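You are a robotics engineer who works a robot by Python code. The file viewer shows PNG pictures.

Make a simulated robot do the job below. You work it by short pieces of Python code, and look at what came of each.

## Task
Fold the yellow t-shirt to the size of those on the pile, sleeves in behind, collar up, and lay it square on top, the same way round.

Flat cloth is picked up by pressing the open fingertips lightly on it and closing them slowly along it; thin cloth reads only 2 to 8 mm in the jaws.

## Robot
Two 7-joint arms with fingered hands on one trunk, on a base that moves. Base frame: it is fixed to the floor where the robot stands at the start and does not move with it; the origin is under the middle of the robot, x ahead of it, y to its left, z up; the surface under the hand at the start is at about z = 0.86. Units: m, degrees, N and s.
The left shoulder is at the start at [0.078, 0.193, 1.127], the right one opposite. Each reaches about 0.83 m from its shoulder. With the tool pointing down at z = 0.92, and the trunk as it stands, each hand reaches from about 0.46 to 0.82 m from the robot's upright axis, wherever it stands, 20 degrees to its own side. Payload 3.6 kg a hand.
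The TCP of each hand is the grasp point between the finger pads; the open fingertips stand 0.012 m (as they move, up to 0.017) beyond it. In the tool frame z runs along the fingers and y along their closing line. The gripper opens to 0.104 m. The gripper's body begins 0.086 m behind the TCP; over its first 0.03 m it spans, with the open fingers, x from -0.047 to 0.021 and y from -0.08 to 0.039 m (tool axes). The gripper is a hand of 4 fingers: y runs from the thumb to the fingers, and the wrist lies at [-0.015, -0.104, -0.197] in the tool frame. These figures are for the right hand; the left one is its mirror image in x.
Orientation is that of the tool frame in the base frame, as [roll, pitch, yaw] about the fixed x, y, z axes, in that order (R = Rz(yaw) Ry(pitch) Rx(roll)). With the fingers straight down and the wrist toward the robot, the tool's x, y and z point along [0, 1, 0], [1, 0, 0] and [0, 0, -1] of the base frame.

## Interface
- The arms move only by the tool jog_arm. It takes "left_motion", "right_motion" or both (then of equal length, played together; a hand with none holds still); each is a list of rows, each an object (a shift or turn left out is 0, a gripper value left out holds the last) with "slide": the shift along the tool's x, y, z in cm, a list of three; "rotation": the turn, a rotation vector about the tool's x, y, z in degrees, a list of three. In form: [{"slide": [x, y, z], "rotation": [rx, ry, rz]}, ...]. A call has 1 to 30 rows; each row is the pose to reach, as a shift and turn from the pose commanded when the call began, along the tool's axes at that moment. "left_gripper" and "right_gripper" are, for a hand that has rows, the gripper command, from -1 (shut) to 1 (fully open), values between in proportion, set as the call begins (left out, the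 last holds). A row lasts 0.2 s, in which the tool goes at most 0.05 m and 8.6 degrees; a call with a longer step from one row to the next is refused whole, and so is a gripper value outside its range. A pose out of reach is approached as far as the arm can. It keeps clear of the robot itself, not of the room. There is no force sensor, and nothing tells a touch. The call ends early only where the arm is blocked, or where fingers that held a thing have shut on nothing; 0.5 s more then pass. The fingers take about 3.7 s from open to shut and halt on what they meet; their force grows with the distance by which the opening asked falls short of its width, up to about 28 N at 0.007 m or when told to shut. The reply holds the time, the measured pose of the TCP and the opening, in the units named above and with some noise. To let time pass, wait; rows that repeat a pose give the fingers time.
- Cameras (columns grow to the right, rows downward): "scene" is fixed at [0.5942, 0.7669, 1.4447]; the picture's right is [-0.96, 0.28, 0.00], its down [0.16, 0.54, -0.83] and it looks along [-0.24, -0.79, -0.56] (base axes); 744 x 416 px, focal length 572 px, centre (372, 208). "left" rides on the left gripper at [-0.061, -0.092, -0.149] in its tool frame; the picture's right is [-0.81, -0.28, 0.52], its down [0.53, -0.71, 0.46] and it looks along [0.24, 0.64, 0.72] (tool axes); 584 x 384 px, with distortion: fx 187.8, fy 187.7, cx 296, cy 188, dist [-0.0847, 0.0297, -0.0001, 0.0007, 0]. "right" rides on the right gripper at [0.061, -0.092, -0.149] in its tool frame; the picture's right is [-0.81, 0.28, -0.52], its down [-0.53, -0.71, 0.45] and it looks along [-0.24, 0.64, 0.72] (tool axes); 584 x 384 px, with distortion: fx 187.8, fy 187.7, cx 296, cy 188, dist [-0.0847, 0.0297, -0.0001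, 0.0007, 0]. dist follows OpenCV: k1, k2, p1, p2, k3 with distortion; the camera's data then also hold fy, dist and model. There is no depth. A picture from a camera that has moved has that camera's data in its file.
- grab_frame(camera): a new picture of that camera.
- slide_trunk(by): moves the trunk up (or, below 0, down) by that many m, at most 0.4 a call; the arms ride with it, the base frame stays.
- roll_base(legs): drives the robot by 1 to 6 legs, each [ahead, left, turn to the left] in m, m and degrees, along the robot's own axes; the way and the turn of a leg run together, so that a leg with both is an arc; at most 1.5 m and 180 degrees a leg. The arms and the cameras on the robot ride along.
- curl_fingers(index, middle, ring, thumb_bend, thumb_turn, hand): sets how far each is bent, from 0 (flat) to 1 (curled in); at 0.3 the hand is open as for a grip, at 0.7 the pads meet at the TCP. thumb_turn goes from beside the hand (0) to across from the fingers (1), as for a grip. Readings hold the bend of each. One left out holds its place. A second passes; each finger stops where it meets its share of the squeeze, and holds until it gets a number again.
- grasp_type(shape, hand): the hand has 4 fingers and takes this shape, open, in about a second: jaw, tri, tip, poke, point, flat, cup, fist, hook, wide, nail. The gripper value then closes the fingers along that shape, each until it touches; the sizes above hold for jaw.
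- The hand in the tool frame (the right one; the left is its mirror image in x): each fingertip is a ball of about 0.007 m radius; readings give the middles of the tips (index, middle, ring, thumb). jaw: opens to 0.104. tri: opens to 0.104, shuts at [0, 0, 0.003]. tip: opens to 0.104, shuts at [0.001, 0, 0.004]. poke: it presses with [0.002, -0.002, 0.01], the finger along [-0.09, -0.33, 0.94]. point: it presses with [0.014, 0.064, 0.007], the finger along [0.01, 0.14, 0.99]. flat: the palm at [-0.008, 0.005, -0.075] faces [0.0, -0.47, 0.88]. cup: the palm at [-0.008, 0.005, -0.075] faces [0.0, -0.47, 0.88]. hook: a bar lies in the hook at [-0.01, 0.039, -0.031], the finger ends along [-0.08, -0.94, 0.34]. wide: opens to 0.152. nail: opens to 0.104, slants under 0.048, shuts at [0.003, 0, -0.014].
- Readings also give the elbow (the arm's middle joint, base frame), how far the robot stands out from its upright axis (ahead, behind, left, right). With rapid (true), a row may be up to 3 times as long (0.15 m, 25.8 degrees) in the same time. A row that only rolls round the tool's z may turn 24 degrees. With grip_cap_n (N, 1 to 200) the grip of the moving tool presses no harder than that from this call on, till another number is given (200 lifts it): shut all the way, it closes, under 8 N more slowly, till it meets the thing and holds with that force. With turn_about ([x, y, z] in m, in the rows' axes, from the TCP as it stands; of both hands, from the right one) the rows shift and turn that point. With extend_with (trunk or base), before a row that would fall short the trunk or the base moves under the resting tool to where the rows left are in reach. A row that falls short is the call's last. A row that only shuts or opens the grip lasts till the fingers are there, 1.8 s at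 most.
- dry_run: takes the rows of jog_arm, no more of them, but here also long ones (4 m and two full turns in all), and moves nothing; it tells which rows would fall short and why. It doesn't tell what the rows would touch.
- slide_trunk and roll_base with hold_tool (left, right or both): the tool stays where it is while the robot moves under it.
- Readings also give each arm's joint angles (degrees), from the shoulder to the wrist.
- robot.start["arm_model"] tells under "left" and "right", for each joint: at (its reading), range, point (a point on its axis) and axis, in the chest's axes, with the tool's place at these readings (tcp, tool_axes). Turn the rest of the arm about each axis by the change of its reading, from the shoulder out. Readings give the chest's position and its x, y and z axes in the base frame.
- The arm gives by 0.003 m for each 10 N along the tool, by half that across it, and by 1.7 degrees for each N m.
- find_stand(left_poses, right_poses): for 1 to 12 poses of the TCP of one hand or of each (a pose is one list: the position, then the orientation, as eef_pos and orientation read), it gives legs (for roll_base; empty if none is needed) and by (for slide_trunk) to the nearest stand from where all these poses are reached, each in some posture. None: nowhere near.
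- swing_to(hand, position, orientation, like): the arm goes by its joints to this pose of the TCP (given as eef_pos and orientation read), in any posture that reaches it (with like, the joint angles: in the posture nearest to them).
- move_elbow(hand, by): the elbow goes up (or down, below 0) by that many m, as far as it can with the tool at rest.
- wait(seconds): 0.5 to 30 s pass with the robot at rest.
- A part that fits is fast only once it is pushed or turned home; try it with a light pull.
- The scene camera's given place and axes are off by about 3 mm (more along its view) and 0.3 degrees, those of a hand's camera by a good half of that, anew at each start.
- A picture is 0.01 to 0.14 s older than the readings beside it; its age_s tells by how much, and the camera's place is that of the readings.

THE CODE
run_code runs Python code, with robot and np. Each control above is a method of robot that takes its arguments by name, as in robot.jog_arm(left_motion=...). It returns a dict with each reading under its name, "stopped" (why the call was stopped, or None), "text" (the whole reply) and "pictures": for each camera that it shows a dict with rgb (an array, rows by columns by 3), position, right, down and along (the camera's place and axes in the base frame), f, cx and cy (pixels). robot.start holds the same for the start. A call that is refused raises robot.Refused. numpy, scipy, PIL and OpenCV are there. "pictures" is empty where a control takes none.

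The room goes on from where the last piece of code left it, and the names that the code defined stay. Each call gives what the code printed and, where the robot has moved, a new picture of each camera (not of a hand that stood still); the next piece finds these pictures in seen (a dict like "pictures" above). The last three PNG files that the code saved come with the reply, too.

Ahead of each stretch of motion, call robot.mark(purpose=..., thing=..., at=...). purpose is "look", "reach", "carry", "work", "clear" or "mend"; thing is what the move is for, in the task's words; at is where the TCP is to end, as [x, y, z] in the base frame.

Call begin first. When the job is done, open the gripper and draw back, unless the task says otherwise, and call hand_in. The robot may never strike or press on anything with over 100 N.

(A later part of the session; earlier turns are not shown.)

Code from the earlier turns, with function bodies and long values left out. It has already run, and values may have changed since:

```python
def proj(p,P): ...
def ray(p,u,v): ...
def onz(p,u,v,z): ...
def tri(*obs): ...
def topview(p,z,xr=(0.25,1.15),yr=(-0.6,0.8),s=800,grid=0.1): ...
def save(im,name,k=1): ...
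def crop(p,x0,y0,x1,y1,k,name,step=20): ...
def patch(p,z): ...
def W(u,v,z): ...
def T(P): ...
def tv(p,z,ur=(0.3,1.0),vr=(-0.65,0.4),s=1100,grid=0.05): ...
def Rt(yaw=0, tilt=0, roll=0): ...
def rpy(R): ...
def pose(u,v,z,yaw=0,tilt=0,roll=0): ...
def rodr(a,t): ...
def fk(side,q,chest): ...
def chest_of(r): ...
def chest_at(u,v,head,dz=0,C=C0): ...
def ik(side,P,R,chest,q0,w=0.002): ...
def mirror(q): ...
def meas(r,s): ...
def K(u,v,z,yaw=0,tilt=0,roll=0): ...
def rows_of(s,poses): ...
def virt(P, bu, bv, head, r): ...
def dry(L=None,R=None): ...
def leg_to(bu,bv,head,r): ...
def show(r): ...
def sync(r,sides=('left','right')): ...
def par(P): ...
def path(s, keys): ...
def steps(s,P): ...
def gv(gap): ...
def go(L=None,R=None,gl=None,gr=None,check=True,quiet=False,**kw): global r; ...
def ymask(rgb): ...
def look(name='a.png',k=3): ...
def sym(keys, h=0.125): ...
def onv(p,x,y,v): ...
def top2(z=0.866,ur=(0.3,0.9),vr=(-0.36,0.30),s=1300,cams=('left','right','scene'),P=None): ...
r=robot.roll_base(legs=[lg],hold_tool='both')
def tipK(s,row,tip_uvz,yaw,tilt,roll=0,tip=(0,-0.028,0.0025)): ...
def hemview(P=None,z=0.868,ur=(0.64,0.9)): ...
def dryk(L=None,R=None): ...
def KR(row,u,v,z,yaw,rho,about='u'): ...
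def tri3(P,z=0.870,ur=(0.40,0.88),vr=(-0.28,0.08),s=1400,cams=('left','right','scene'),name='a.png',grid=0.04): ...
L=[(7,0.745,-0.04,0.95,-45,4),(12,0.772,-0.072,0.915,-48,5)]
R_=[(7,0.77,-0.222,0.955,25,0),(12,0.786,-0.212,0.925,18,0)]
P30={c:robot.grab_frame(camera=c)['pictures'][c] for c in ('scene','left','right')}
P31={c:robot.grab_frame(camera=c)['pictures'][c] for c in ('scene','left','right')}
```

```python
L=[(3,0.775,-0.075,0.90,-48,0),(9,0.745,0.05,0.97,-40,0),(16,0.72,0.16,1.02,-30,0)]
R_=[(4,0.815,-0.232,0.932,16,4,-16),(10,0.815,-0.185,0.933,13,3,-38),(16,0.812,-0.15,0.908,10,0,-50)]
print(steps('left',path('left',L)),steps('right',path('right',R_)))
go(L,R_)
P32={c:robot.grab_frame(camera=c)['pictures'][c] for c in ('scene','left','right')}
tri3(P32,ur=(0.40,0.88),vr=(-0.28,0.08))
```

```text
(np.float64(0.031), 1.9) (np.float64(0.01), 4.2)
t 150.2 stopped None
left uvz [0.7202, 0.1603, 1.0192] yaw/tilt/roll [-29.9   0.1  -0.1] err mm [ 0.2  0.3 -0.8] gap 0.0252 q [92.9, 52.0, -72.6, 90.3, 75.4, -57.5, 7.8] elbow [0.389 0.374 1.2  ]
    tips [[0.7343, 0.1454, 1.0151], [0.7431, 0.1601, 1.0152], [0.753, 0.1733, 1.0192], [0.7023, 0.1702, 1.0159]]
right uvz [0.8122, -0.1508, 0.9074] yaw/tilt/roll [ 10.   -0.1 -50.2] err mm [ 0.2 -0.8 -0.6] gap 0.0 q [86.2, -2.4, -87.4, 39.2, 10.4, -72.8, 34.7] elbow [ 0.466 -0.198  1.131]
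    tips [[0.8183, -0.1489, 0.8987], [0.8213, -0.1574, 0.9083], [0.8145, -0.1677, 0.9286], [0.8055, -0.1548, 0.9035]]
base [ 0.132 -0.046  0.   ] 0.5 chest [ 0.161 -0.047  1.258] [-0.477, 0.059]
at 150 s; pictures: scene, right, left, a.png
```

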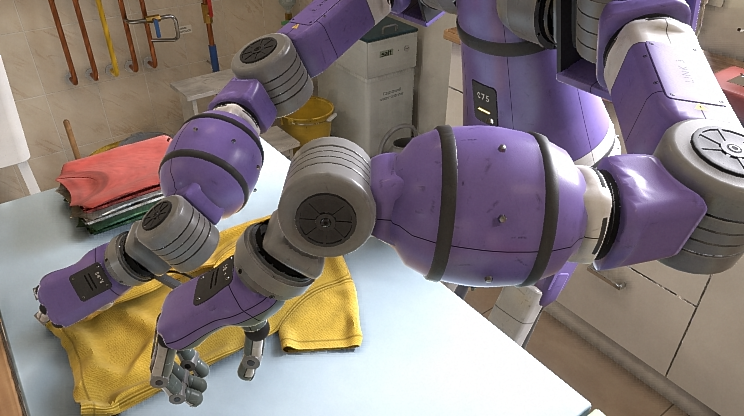

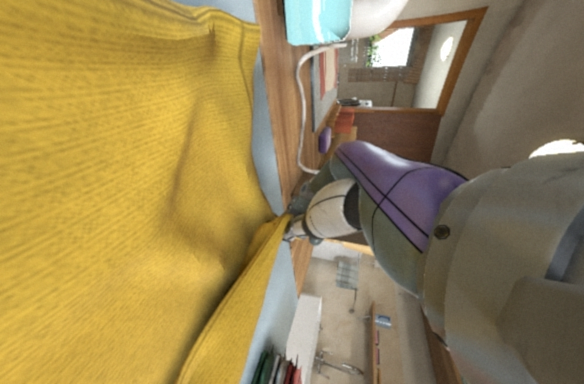

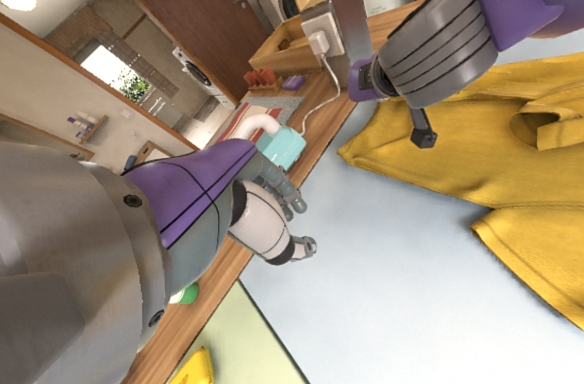

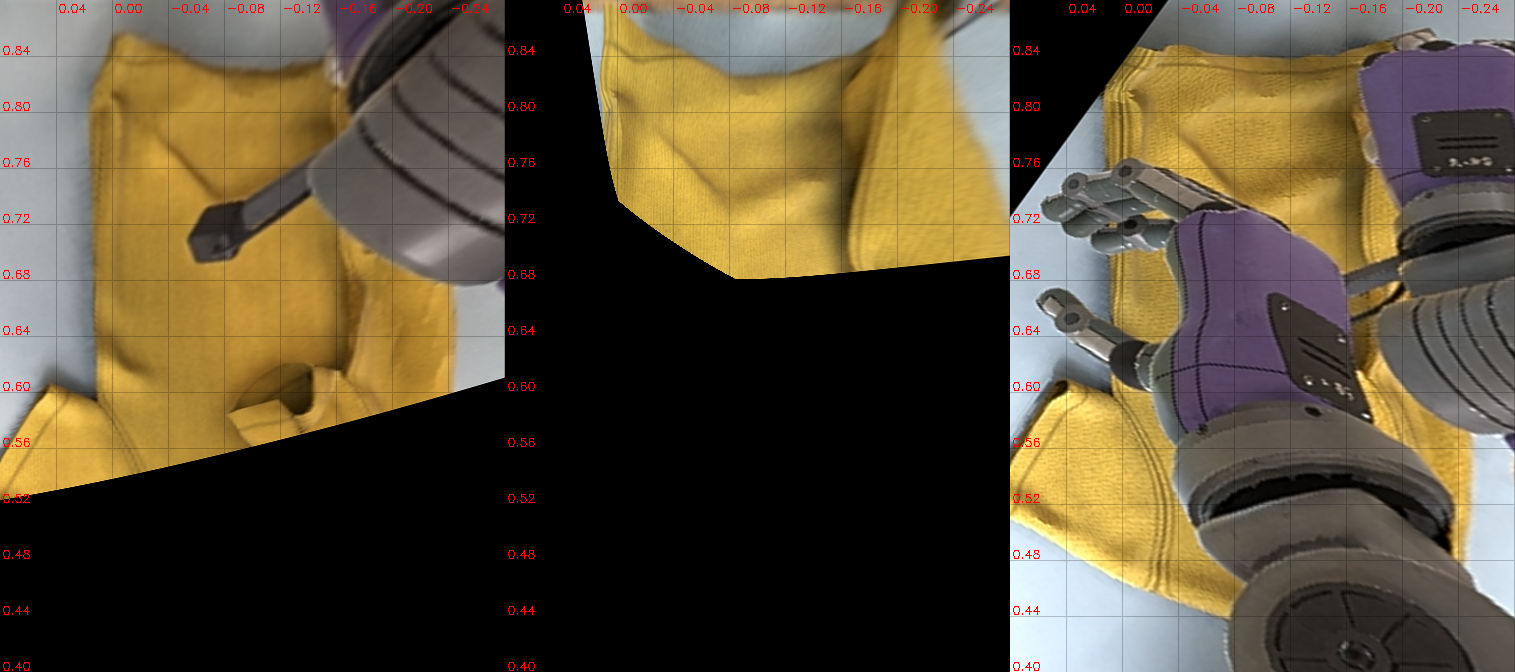

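```python
go(None,[(5,0.812,-0.154,0.885,10,0,-48)],quiet=True)
robot.mark(purpose="clear",thing="right hem corner of the yellow t-shirt",at=[float(x) for x in W(0.80,-0.165,0.93)])
go(None,[(8,0.812,-0.154,0.886,10,0,-48),(14,0.808,-0.162,0.925,10,0,-40)],gr=0.04)
P33={c:robot.grab_frame(camera=c)['pictures'][c] for c in ('scene','left','right')}
```

```text
t 155.5 stopped None
left uvz [0.7203, 0.16, 1.0192] yaw/tilt/roll [-30.    0.1  -0.1] err mm [ 0.3  0.  -0.8] gap 0.0252 q [92.9, 51.9, -72.6, 90.1, 75.4, -57.4, 7.7] elbow [0.389 0.374 1.2  ]
    tips [[0.7344, 0.1451, 1.0151], [0.7432, 0.1598, 1.0152], [0.7531, 0.173, 1.0192], [0.7024, 0.17, 1.0159]]
right uvz [0.8083, -0.1622, 0.9248] yaw/tilt/roll [  9.8  -0.  -40.1] err mm [ 0.3 -0.2 -0.2] gap 0.0402 q [87.9, 7.7, -83.2, 54.4, 17.2, -74.5, 35.4] elbow [ 0.473 -0.253  1.141]
    tips [[0.8347, -0.1561, 0.9175], [0.837, -0.1685, 0.9284], [0.8396, -0.1787, 0.9423], [0.7809, -0.169, 0.922]]
base [ 0.132 -0.046  0.   ] 0.5 chest [ 0.161 -0.047  1.259] [-0.477, 0.059]
at 156 s; pictures: scene, right
```

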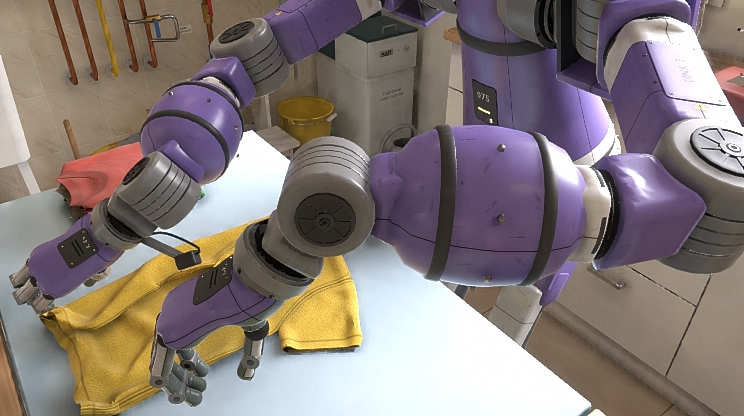

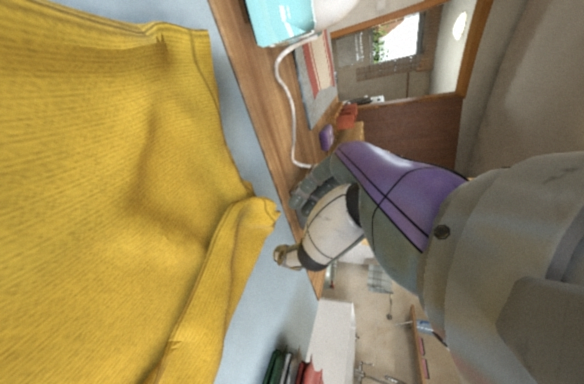

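```python
robot.mark(purpose="reach",thing="left sleeve and left side of the yellow t-shirt",at=[float(x) for x in W(0.565,0.06,0.873)])
L=[(16,0.775,0.07,1.0,-25,0)]
R_=[(5,0.78,-0.18,0.975,14,0,-22),(16,0.58,-0.12,1.04,30,0,0)]
go(L,R_,0.02,0.02,quiet=True)
lg=leg_to(0.14,-0.185,0,r); print(lg)
r=robot.roll_base(legs=[lg],hold_tool='both'); show(r); sync(r)
P34=top2(z=0.868,ur=(0.38,0.9),vr=(-0.30,0.2))
```

```text
[0.0072578776182670775, -0.13877179005645018, -0.5]
t 162.8 stopped None
left uvz [0.7751, 0.0715, 0.9988] yaw/tilt/roll [-25.1  -0.1  -0.1] err mm [ 0.1  1.5 -1.2] gap 0.0198 q [92.5, 48.2, -71.9, 73.2, 79.0, -54.8, -1.9] elbow [0.411 0.218 1.194]
    tips [[0.7873, 0.0603, 0.9944], [0.7951, 0.0741, 0.9944], [0.8027, 0.0901, 0.9993], [0.7586, 0.0794, 0.9953]]
right uvz [0.5805, -0.1196, 1.0396] yaw/tilt/roll [30.1 -0.1  0. ] err mm [ 0.5  0.4 -0.4] gap 0.0213 q [86.6, 18.9, -69.1, 115.8, 44.1, -89.8, 53.9] elbow [ 0.468 -0.457  1.143]
    tips [[0.5926, -0.1059, 1.036], [0.6006, -0.1208, 1.0369], [0.6106, -0.1355, 1.0394], [0.5645, -0.1291, 1.0355]]
base [ 0.145 -0.184  0.   ] -0.5 chest [ 0.168 -0.186  1.258] [-0.477, 0.059]
at 163 s; pictures: scene, right, left, t_left.png, t_right.png, t_scene.png
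```

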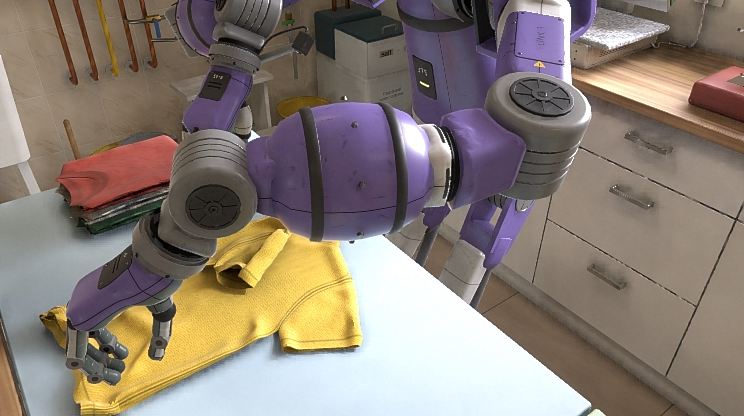

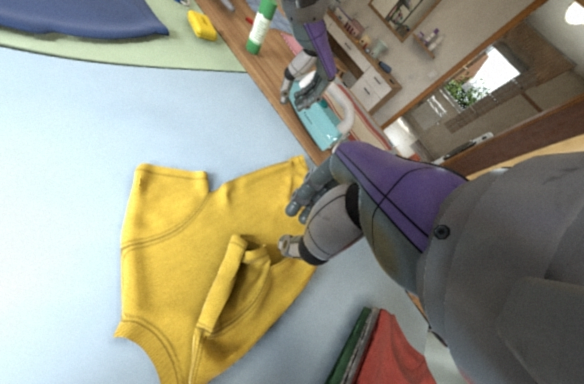

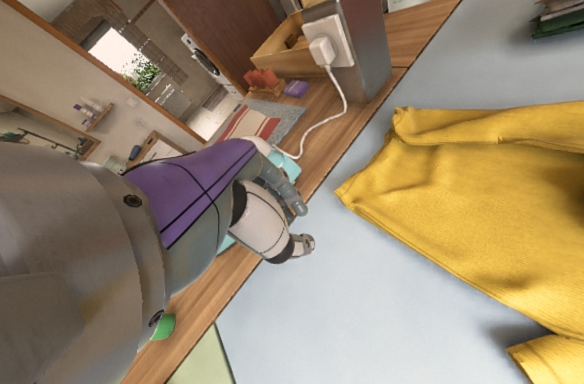

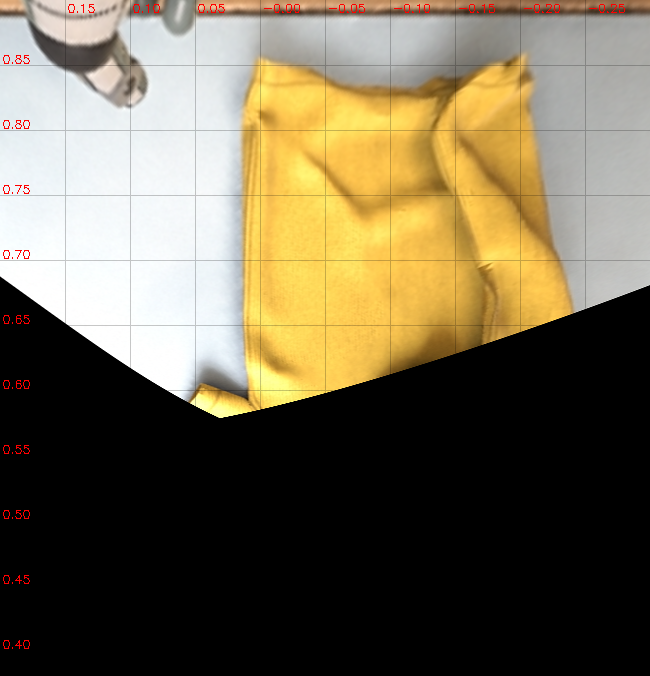

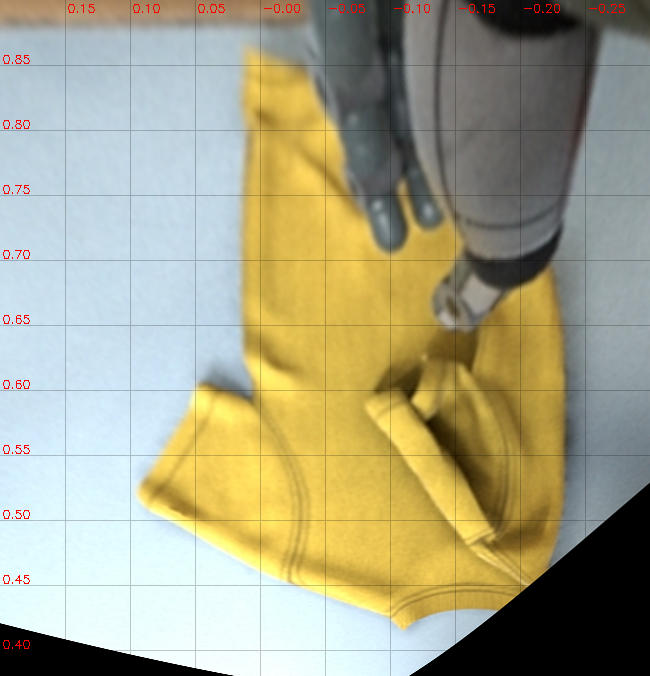

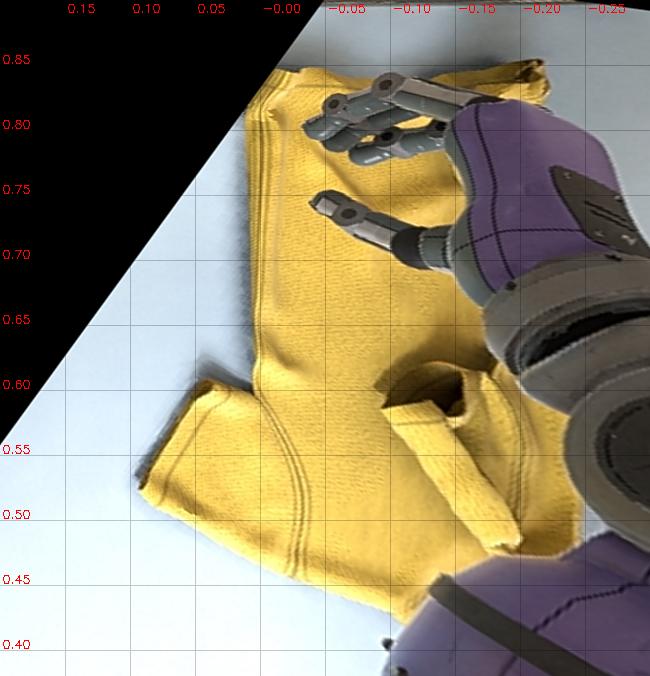

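```python
def arc(th,vf,R,z0=0.873): return vf+R*np.cos(np.radians(th)), z0+R*np.sin(np.radians(th))
for yr in (-15,0,15):
    L=[(0.812,0.0,0.91,-12,0),(0.812,0.0,0.872,-12,0)]; R_=[(0.53,0.08,0.91,yr,0),(0.53,0.08,0.872,yr,0)]
    for th,rho in ((45,20),(90,45),(125,62),(150,70)):
        L.append(KR(0,0.812,*arc(th,-0.047,0.05),-12,rho*0.72)[1:]); R_.append(KR(0,0.532,*arc(th,-0.063,0.138),yr,rho)[1:])
    L.append(KR(0,0.812,-0.095,0.886,-12,48)[1:]); R_.append(KR(0,0.534,-0.192,0.915,yr,65)[1:])
    print(yr,dryk(L,R_))
```

```text
-15 left hand would fall short: row 7 (row 7: the arm is stretched; short by 0.013 m and 2.0 degrees; the last pose is in reach with the trunk moved by -0.1 m; with extend_with the robot looks for a place from which the rows are in reach)
right hand would fall short: row 1, 2 (row 1: joint 2 at its end (1 is at the shoulder); short by 0.029 m and 5.0 degrees; another posture of the arm reaches the last pose; with extend_with the robot looks for a place from which the rows are in reach)

0 left hand would fall short: row 7 (row 7: the arm is stretched; short by 0.014 m and 2.0 degrees; the last pose is in reach with the trunk moved by -0.1 m; with extend_with the robot looks for a place from which the rows are in reach)
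right hand would fall short: row 1, 2 (row 1: joint 2 at its end (1 is at the shoulder); short by 0.006 m and 1.0 degrees; another posture of the arm reaches the last pose; with extend_with the robot looks for a place from which the rows are in reach)

15 left hand would fall short: row 7 (row 7: the arm is stretched; short by 0.014 m and 2.0 degrees; the last pose is in reach with the trunk moved by -0.1 m; with extend_with the robot looks for a place from which the rows are in reach)
at 163 s; pictures: scene
```

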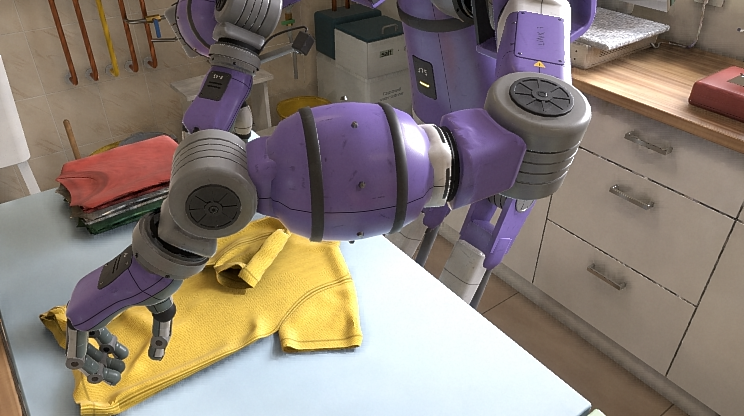

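```python
L=[(14,0.803,0.0,0.905,-8,0)]
R_=[(8,0.535,0.01,0.975,18,0),(14,0.522,0.067,0.905,12,0)]
print(steps('right',path('right',R_)))
go(L,R_)
P35={c:robot.grab_frame(camera=c)['pictures'][c] for c in ('scene','left','right')}
tri3(P35,z=0.866,ur=(0.44,0.88),vr=(-0.08,0.14),s=2200,grid=0.02)
```

```text
(np.float64(0.025), 2.0)
t 166.1 stopped None
left uvz [0.8028, -0.0005, 0.9046] yaw/tilt/roll [-8.1 -0.1  0. ] err mm [-0.2 -0.5 -0.4] gap 0.0198 q [86.2, 33.8, -76.7, 65.7, 54.2, -49.1, 31.4] elbow [0.445 0.153 1.15 ]
    tips [[0.8177, -0.0076, 0.9002], [0.8211, 0.0079, 0.9002], [0.8237, 0.0254, 0.9052], [0.7847, 0.0023, 0.9011]]
right uvz [0.5218, 0.0668, 0.9051] yaw/tilt/roll [11.9 -0.   0. ] err mm [-0.2 -0.2  0.1] gap 0.0213 q [78.7, -17.7, -91.7, 80.1, 23.2, -89.1, 84.6] elbow [ 0.434 -0.259  1.104]
    tips [[0.5377, 0.0761, 0.9015], [0.5406, 0.0594, 0.9024], [0.5455, 0.0423, 0.9049], [0.5037, 0.0628, 0.901]]
base [ 0.144 -0.185  0.   ] -0.5 chest [ 0.167 -0.186  1.259] [-0.477, 0.059]
at 166 s; pictures: scene, right, left, a.png
```

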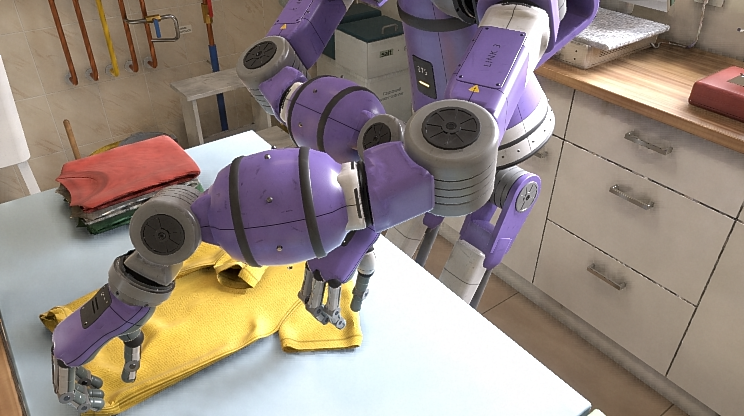

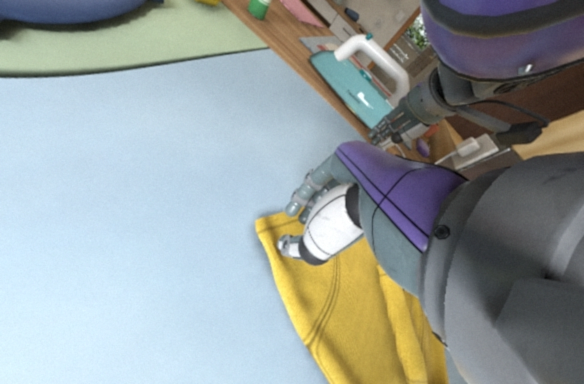

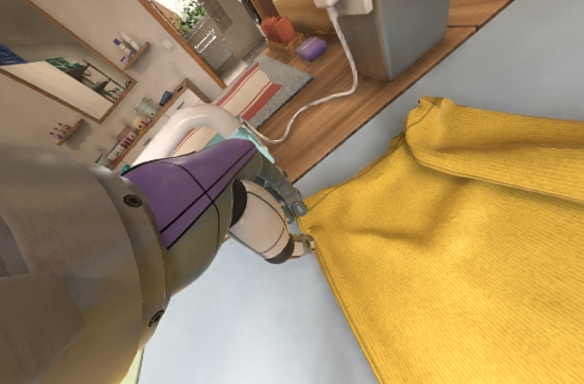

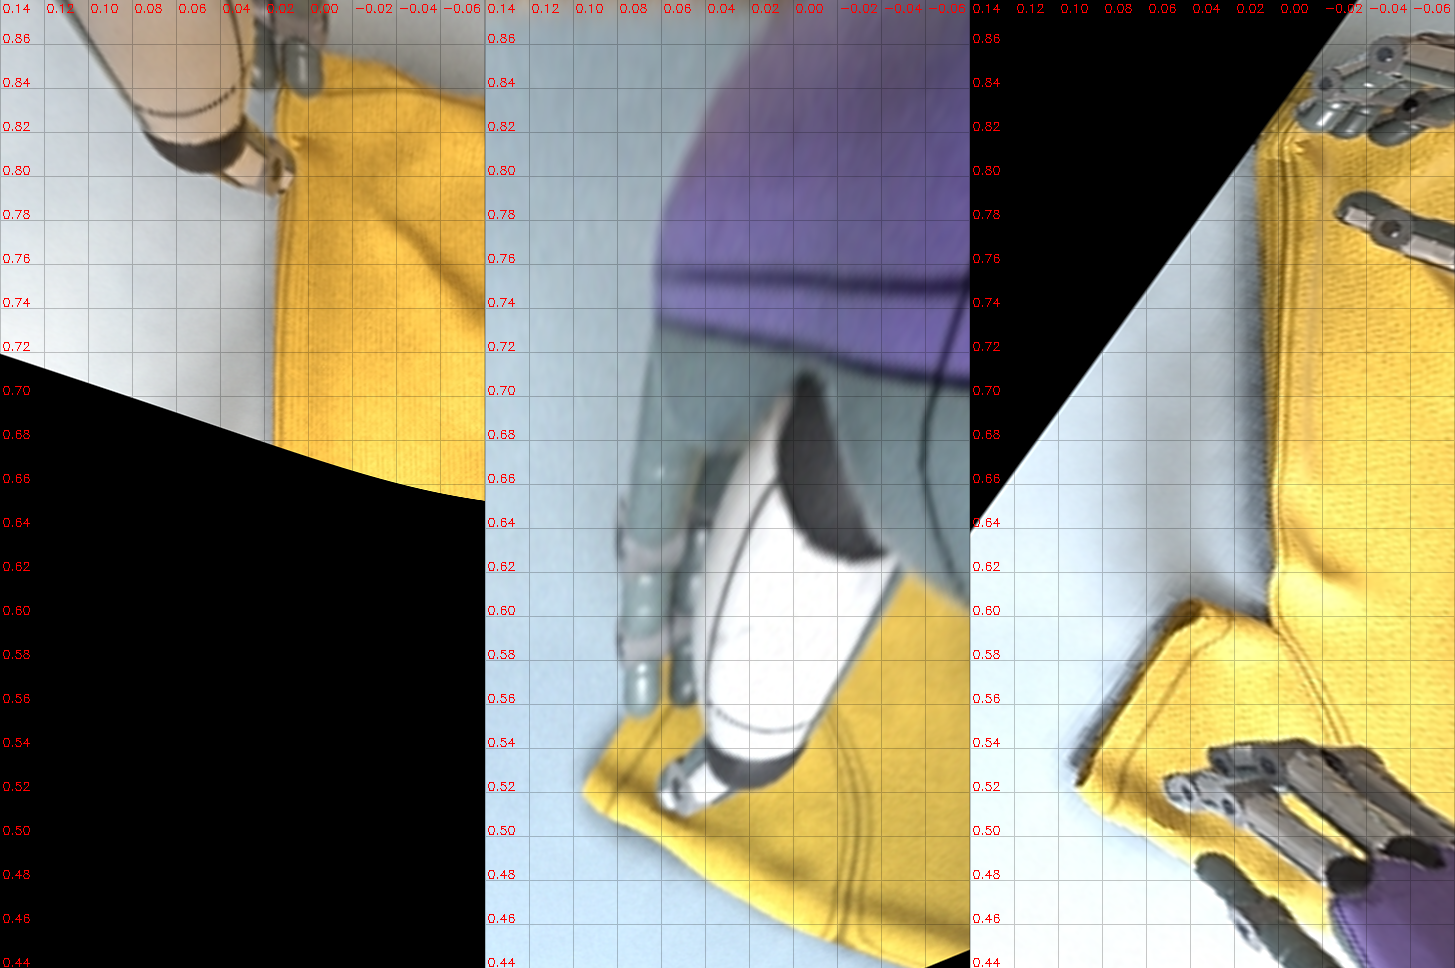

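```python
go([(4,0.803,0.002,0.88,-8,-1),(7,0.803,0.002,0.8718,-8,-2)],[(4,0.521,0.071,0.88,12,-1),(7,0.52,0.072,0.8718,12,-2)],quiet=True)
go([(4,0.798,0.003,0.8718,-8,-2),(6,0.798,0.003,0.8718,-8,-2)],[(6,0.52,0.072,0.8718,12,-2)],0,0,quiet=True)
robot.mark(purpose="work",thing="fold the left side and sleeve of the yellow t-shirt in",at=[float(x) for x in W(0.532,-0.19,0.915)])
go([(2,0.799,0.002,0.879,-8,0),KR(7,0.80,-0.008,0.905,-8,14)],[(2,0.521,0.071,0.882,12,0),KR(7,0.526,0.05,0.945,10,18)])
look('b.png')
```

```text
t 172.7 stopped None
left uvz [0.8, -0.0079, 0.9055] yaw/tilt/roll [-7.8 -1.6 13.7] err mm [-0.   0.1  0.5] gap 0.0 q [89.4, 29.1, -82.7, 67.6, 42.0, -58.9, 38.3] elbow [0.46  0.13  1.156]
    tips [[0.7999, -0.0153, 0.899], [0.8013, 0.0038, 0.906], [0.8071, 0.0183, 0.9124], [0.8044, -0.0076, 0.9062]]
right uvz [0.5259, 0.0498, 0.9458] yaw/tilt/roll [ 9.6  3.  17.8] err mm [-0.1 -0.2  0.8] gap 0.0 q [77.2, -4.3, -86.5, 99.3, 18.7, -83.4, 94.0] elbow [ 0.447 -0.329  1.088]
    tips [[0.5305, 0.0585, 0.9439], [0.5288, 0.0399, 0.9398], [0.5338, 0.025, 0.9374], [0.5251, 0.05, 0.945]]
base [ 0.144 -0.185  0.   ] -0.5 chest [ 0.168 -0.186  1.258] [-0.477, 0.059]
at 173 s; pictures: scene, right, left, b.png
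```

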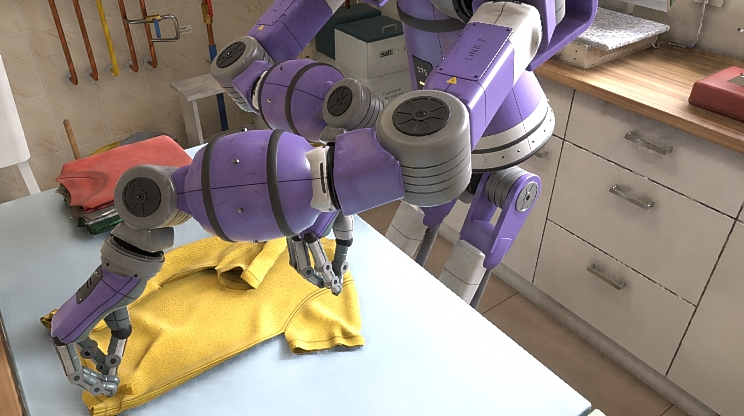

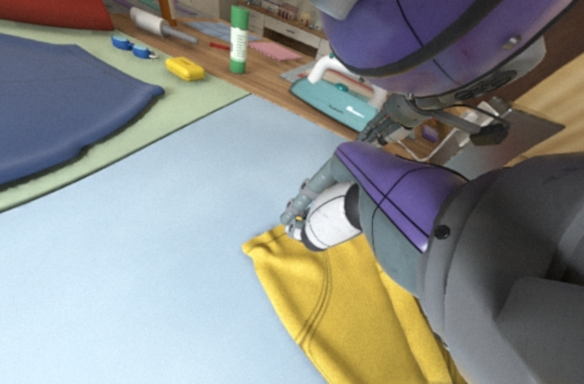

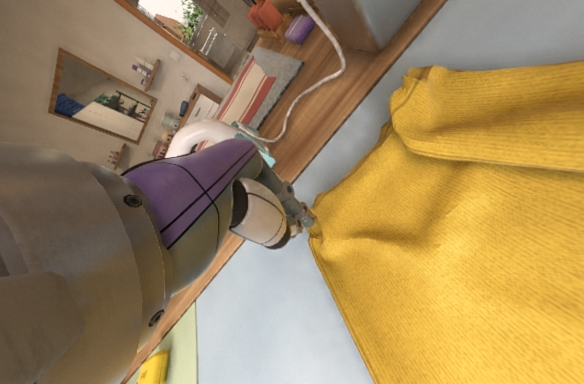

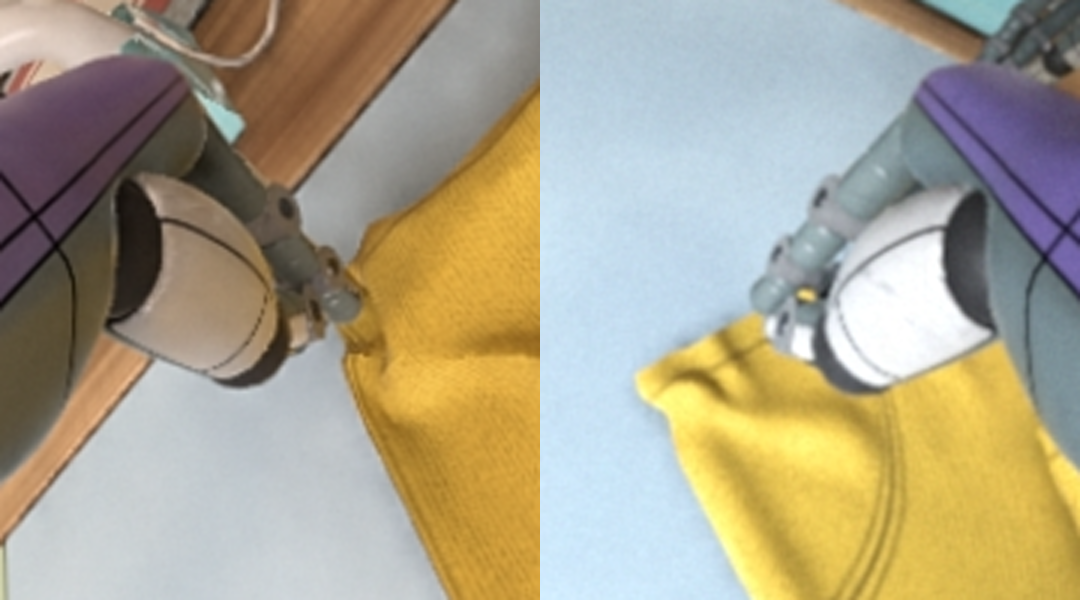

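```python
robot.mark(purpose="mend",thing="missed pinches on the left sleeve and side of the yellow t-shirt",at=[float(x) for x in W(0.525,0.068,0.873)])
go([(8,0.80,0.0,0.90,-10,-1)],[(8,0.525,0.066,0.90,12,-1)],0.033,0.033)
P36={c:robot.grab_frame(camera=c)['pictures'][c] for c in ('scene','left','right')}
tri3(P36,z=0.866,ur=(0.44,0.88),vr=(-0.08,0.14),s=2200,grid=0.02)
```

```text
t 174.9 stopped None
left uvz [0.7997, -0.0, 0.9004] yaw/tilt/roll [-10.2  -1.   -0.2] err mm [-0.3 -0.   0.4] gap 0.033 q [86.1, 33.9, -76.6, 65.0, 56.8, -48.7, 27.4] elbow [0.445 0.154 1.148]
    tips [[0.8208, -0.0108, 0.8958], [0.8253, 0.0064, 0.8964], [0.8277, 0.0234, 0.8998], [0.7747, 0.0044, 0.8977]]
right uvz [0.5244, 0.0656, 0.9004] yaw/tilt/roll [11.9 -0.9 -0.1] err mm [-0.6 -0.4  0.4] gap 0.0318 q [78.4, -17.6, -91.2, 79.1, 23.5, -88.5, 83.6] elbow [ 0.432 -0.259  1.102]
    tips [[0.547, 0.0757, 0.8949], [0.5498, 0.0596, 0.8966], [0.5535, 0.044, 0.8996], [0.4999, 0.0608, 0.8982]]
base [ 0.144 -0.185  0.   ] -0.5 chest [ 0.167 -0.186  1.258] [-0.477, 0.059]
at 175 s; pictures: scene, right, left, a.png
```

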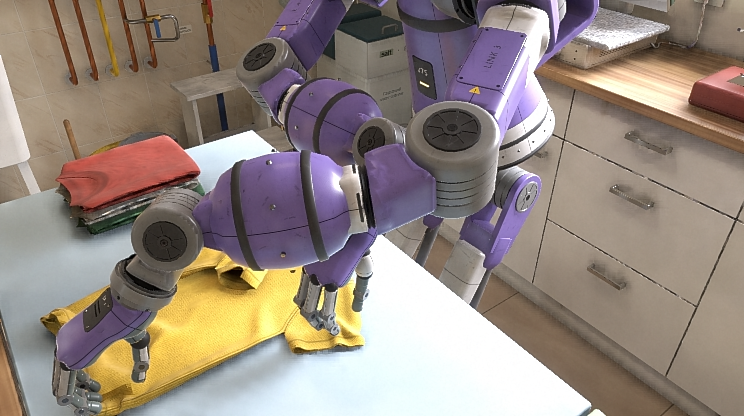

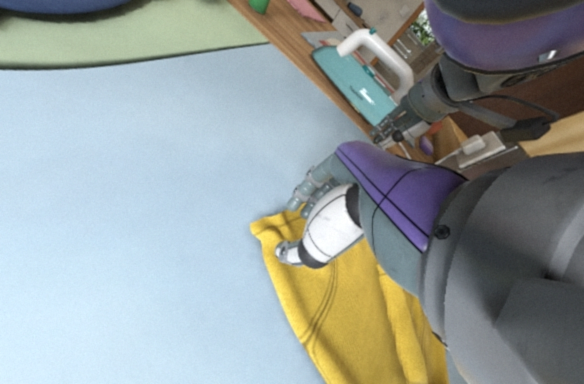

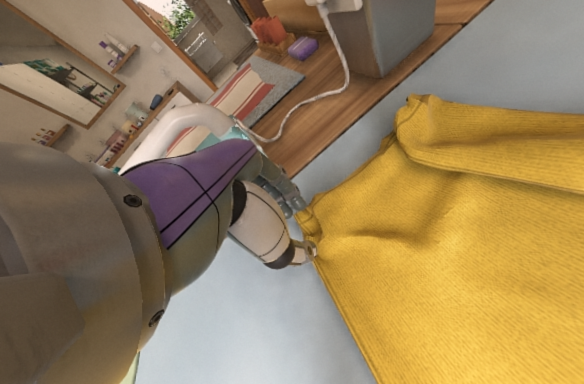

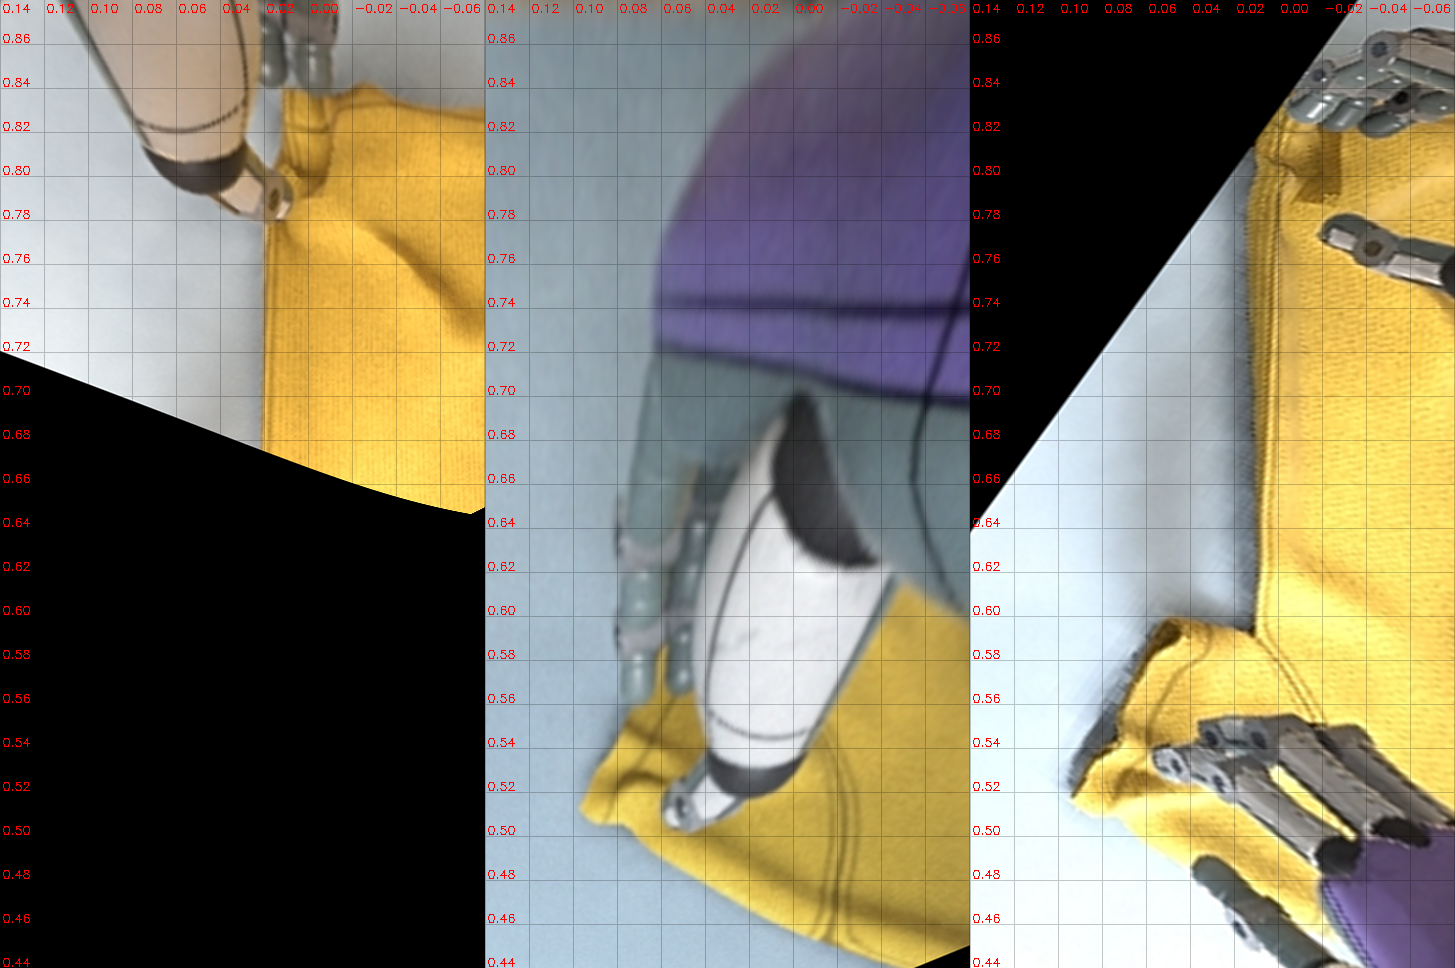

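```python
go([(4,0.797,0.001,0.879,-10,-2),(7,0.796,0.001,0.8707,-10,-2.7)],[(4,0.524,0.066,0.879,12,-2),(7,0.524,0.066,0.8707,12,-2.7)])
go([(6,0.792,0.002,0.8707,-10,-2.7),(9,0.792,0.002,0.8707,-10,-2.7)],[(9,0.524,0.066,0.8707,12,-2.7)],0,0)
look('a.png')
robot.mark(purpose="work",thing="fold the left side and sleeve of the yellow t-shirt in",at=[float(x) for x in W(0.532,-0.18,0.915)])
go([(3,0.793,0.002,0.881,-10,-1),KR(7,0.795,-0.005,0.902,-9,10)],[(3,0.524,0.065,0.884,12,-1),KR(7,0.526,0.052,0.928,11,12)])
look('b.png')
```

```text
t 176.6 stopped None
left uvz [0.7966, 0.0003, 0.8742] yaw/tilt/roll [-10.2  -2.2   0. ] err mm [ 0.6 -0.7  3.5] gap 0.0333 q [84.1, 32.0, -76.7, 61.2, 56.9, -46.9, 25.8] elbow [0.445 0.145 1.137]
    tips [[0.8184, -0.01, 0.8697], [0.8215, 0.0071, 0.8689], [0.8247, 0.0237, 0.8732], [0.7716, 0.0048, 0.8721]]
right uvz [0.5239, 0.0664, 0.8735] yaw/tilt/roll [11.9 -2.1  0.1] err mm [-0.1  0.4  2.8] gap 0.0339 q [76.6, -18.0, -93.2, 75.3, 23.4, -84.5, 83.9] elbow [ 0.427 -0.257  1.094]
    tips [[0.546, 0.0772, 0.8698], [0.5495, 0.0603, 0.869], [0.553, 0.0447, 0.8721], [0.4994, 0.0616, 0.8718]]
base [ 0.144 -0.185  0.   ] -0.5 chest [ 0.167 -0.186  1.258] [-0.477, 0.059]
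t 180.5 stopped None
left uvz [0.7921, 0.0011, 0.8737] yaw/tilt/roll [-10.3  -2.3   0. ] err mm [ 0.1 -0.9  3. ] gap 0.0 q [83.8, 32.9, -76.7, 62.9, 56.4, -47.3, 26.5] elbow [0.443 0.15  1.137]
    tips [[0.7945, -0.0068, 0.8679], [0.7949, 0.0139, 0.8708], [0.7973, 0.0292, 0.8737], [0.784, 0.0037, 0.8701]]
right uvz [0.5232, 0.0665, 0.8742] yaw/tilt/roll [12.1 -2.7  0.3] err mm [-0.8  0.5  3.5] gap 0.0 q [76.7, -17.9, -92.8, 75.3, 24.0, -84.5, 83.5] elbow [ 0.428 -0.257  1.094]
    tips [[0.5286, 0.0735, 0.8692], [0.5303, 0.0535, 0.8682], [0.5294, 0.0392, 0.8743], [0.515, 0.0648, 0.8712]]
base [ 0.144 -0.185  0.   ] -0.5 chest [ 0.167 -0.186  1.258] [-0.477, 0.059]
t 182.5 stopped None
left uvz [0.7949, -0.0051, 0.902] yaw/tilt/roll [-9.  -1.4  9.8] err mm [-0.1 -0.1  0. ] gap 0.0 q [88.0, 31.7, -81.1, 69.2, 45.0, -55.8, 36.5] elbow [0.453 0.143 1.153]
    tips [[0.7977, -0.0119, 0.8951], [0.7975, 0.008, 0.9014], [0.7995, 0.0227, 0.9069], [0.7869, -0.0021, 0.8985]]
right uvz [0.5261, 0.0518, 0.9286] yaw/tilt/roll [10.9  2.3 11.9] err mm [ 0.1 -0.2  0.6] gap 0.0 q [78.1, -7.5, -88.8, 94.3, 20.2, -84.8, 91.2] elbow [ 0.446 -0.312  1.093]
    tips [[0.5318, 0.0595, 0.9255], [0.5332, 0.0402, 0.9203], [0.5318, 0.0249, 0.9231], [0.5184, 0.0511, 0.9246]]
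base [ 0.144 -0.185  0.   ] -0.5 chest [ 0.167 -0.186  1.258] [-0.477, 0.059]
at 183 s; pictures: scene, right, left, a.png, b.png
```

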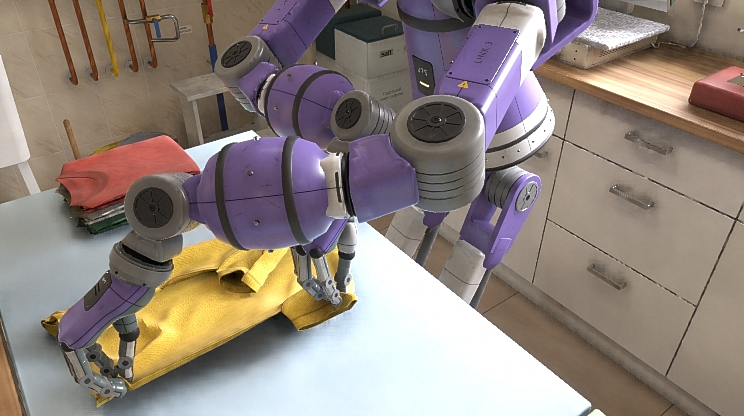

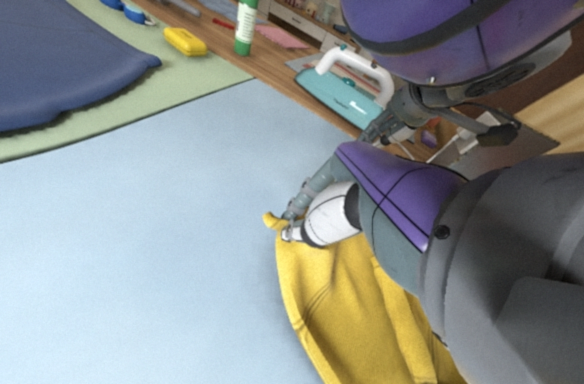

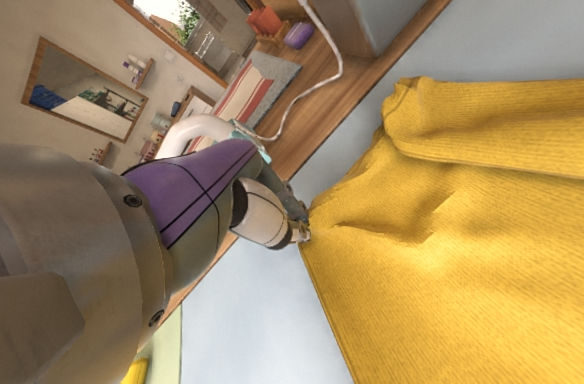

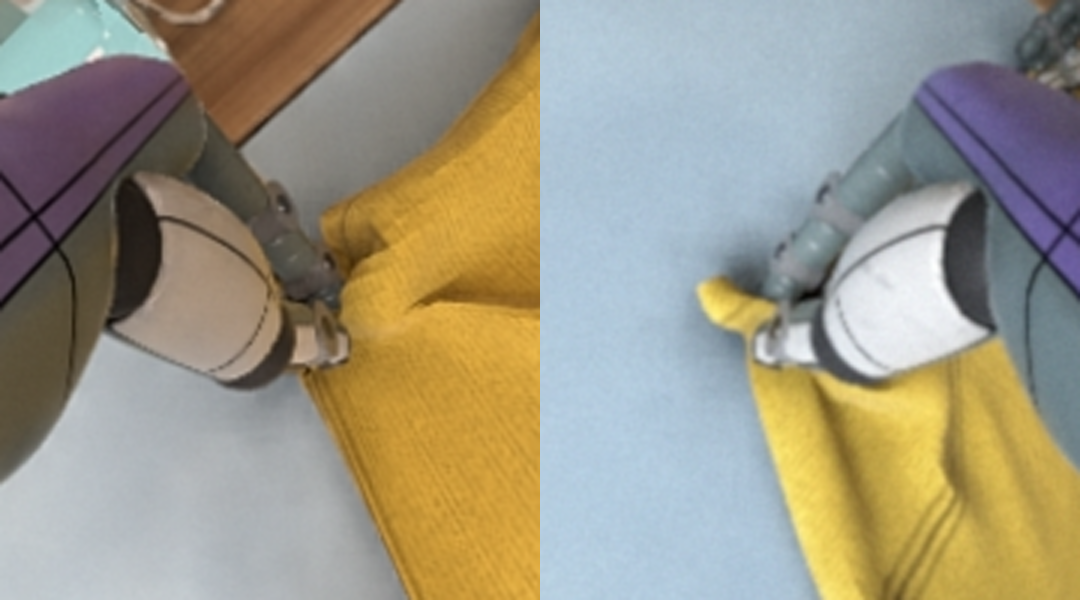

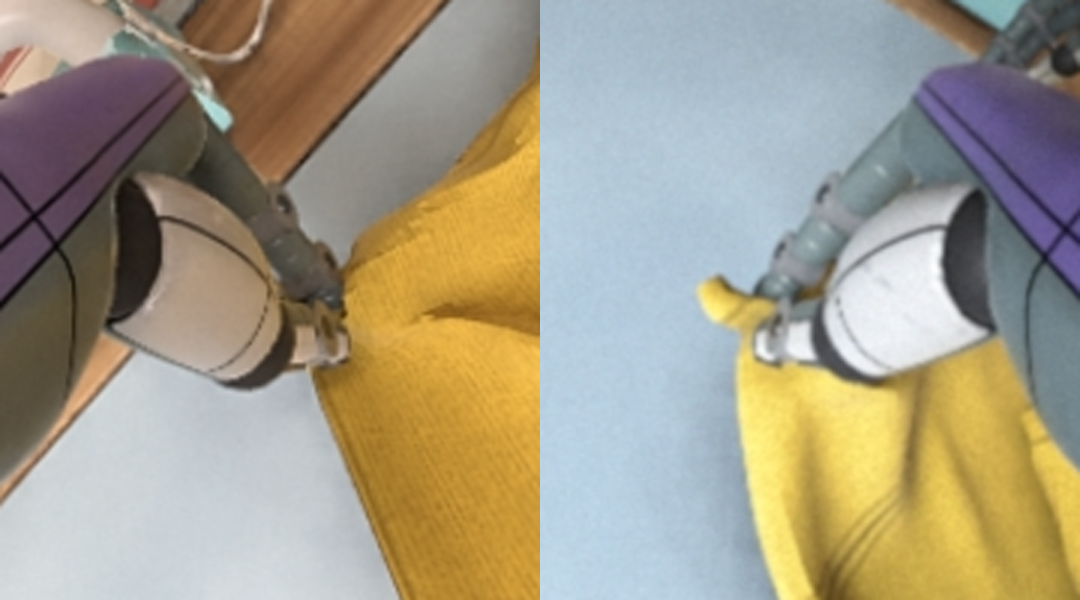

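```python
L=[KR(6,0.796,-0.022,0.917,-8,27),KR(11,0.797,-0.046,0.922,-7,41),KR(16,0.797,-0.069,0.912,-6,50)]
R_=[KR(6,0.527,0.005,0.979,8,37),KR(11,0.528,-0.06,0.994,3,58),KR(16,0.529,-0.122,0.974,-3,75)]
print(steps('left',path('left',L)),steps('right',path('right',R_)))
go(L,R_)
P37={c:robot.grab_frame(camera=c)['pictures'][c] for c in ('scene','left','right')}
tri3(P37,ur=(0.40,0.88),vr=(-0.28,0.08))
```

```text
(np.float64(0.007), 3.7) (np.float64(0.017), 5.5)
t 186.2 stopped None
left uvz [0.7968, -0.0692, 0.9127] yaw/tilt/roll [-4.  -4.7 49.7] err mm [-0.2 -0.2  0.7] gap 0.0 q [91.0, -0.5, -96.3, 42.2, 24.7, -79.5, 37.2] elbow [ 0.482 -0.028  1.151]
    tips [[0.8, -0.0698, 0.9032], [0.8004, -0.0589, 0.9209], [0.8, -0.0508, 0.9344], [0.7904, -0.065, 0.911]]
right uvz [0.5284, -0.1221, 0.974] yaw/tilt/roll [-1.  -2.9 74.7] err mm [-0.6 -0.1  0. ] gap 0.0 q [41.1, 42.2, -62.3, 122.4, -1.4, -21.7, 124.0] elbow [ 0.287 -0.571  1.026]
    tips [[0.5351, -0.1149, 0.979], [0.5338, -0.121, 0.9591], [0.5272, -0.1297, 0.9471], [0.522, -0.1174, 0.973]]
base [ 0.144 -0.185  0.   ] -0.5 chest [ 0.167 -0.186  1.258] [-0.477, 0.059]
at 187 s; pictures: scene, right, left, a.png
```

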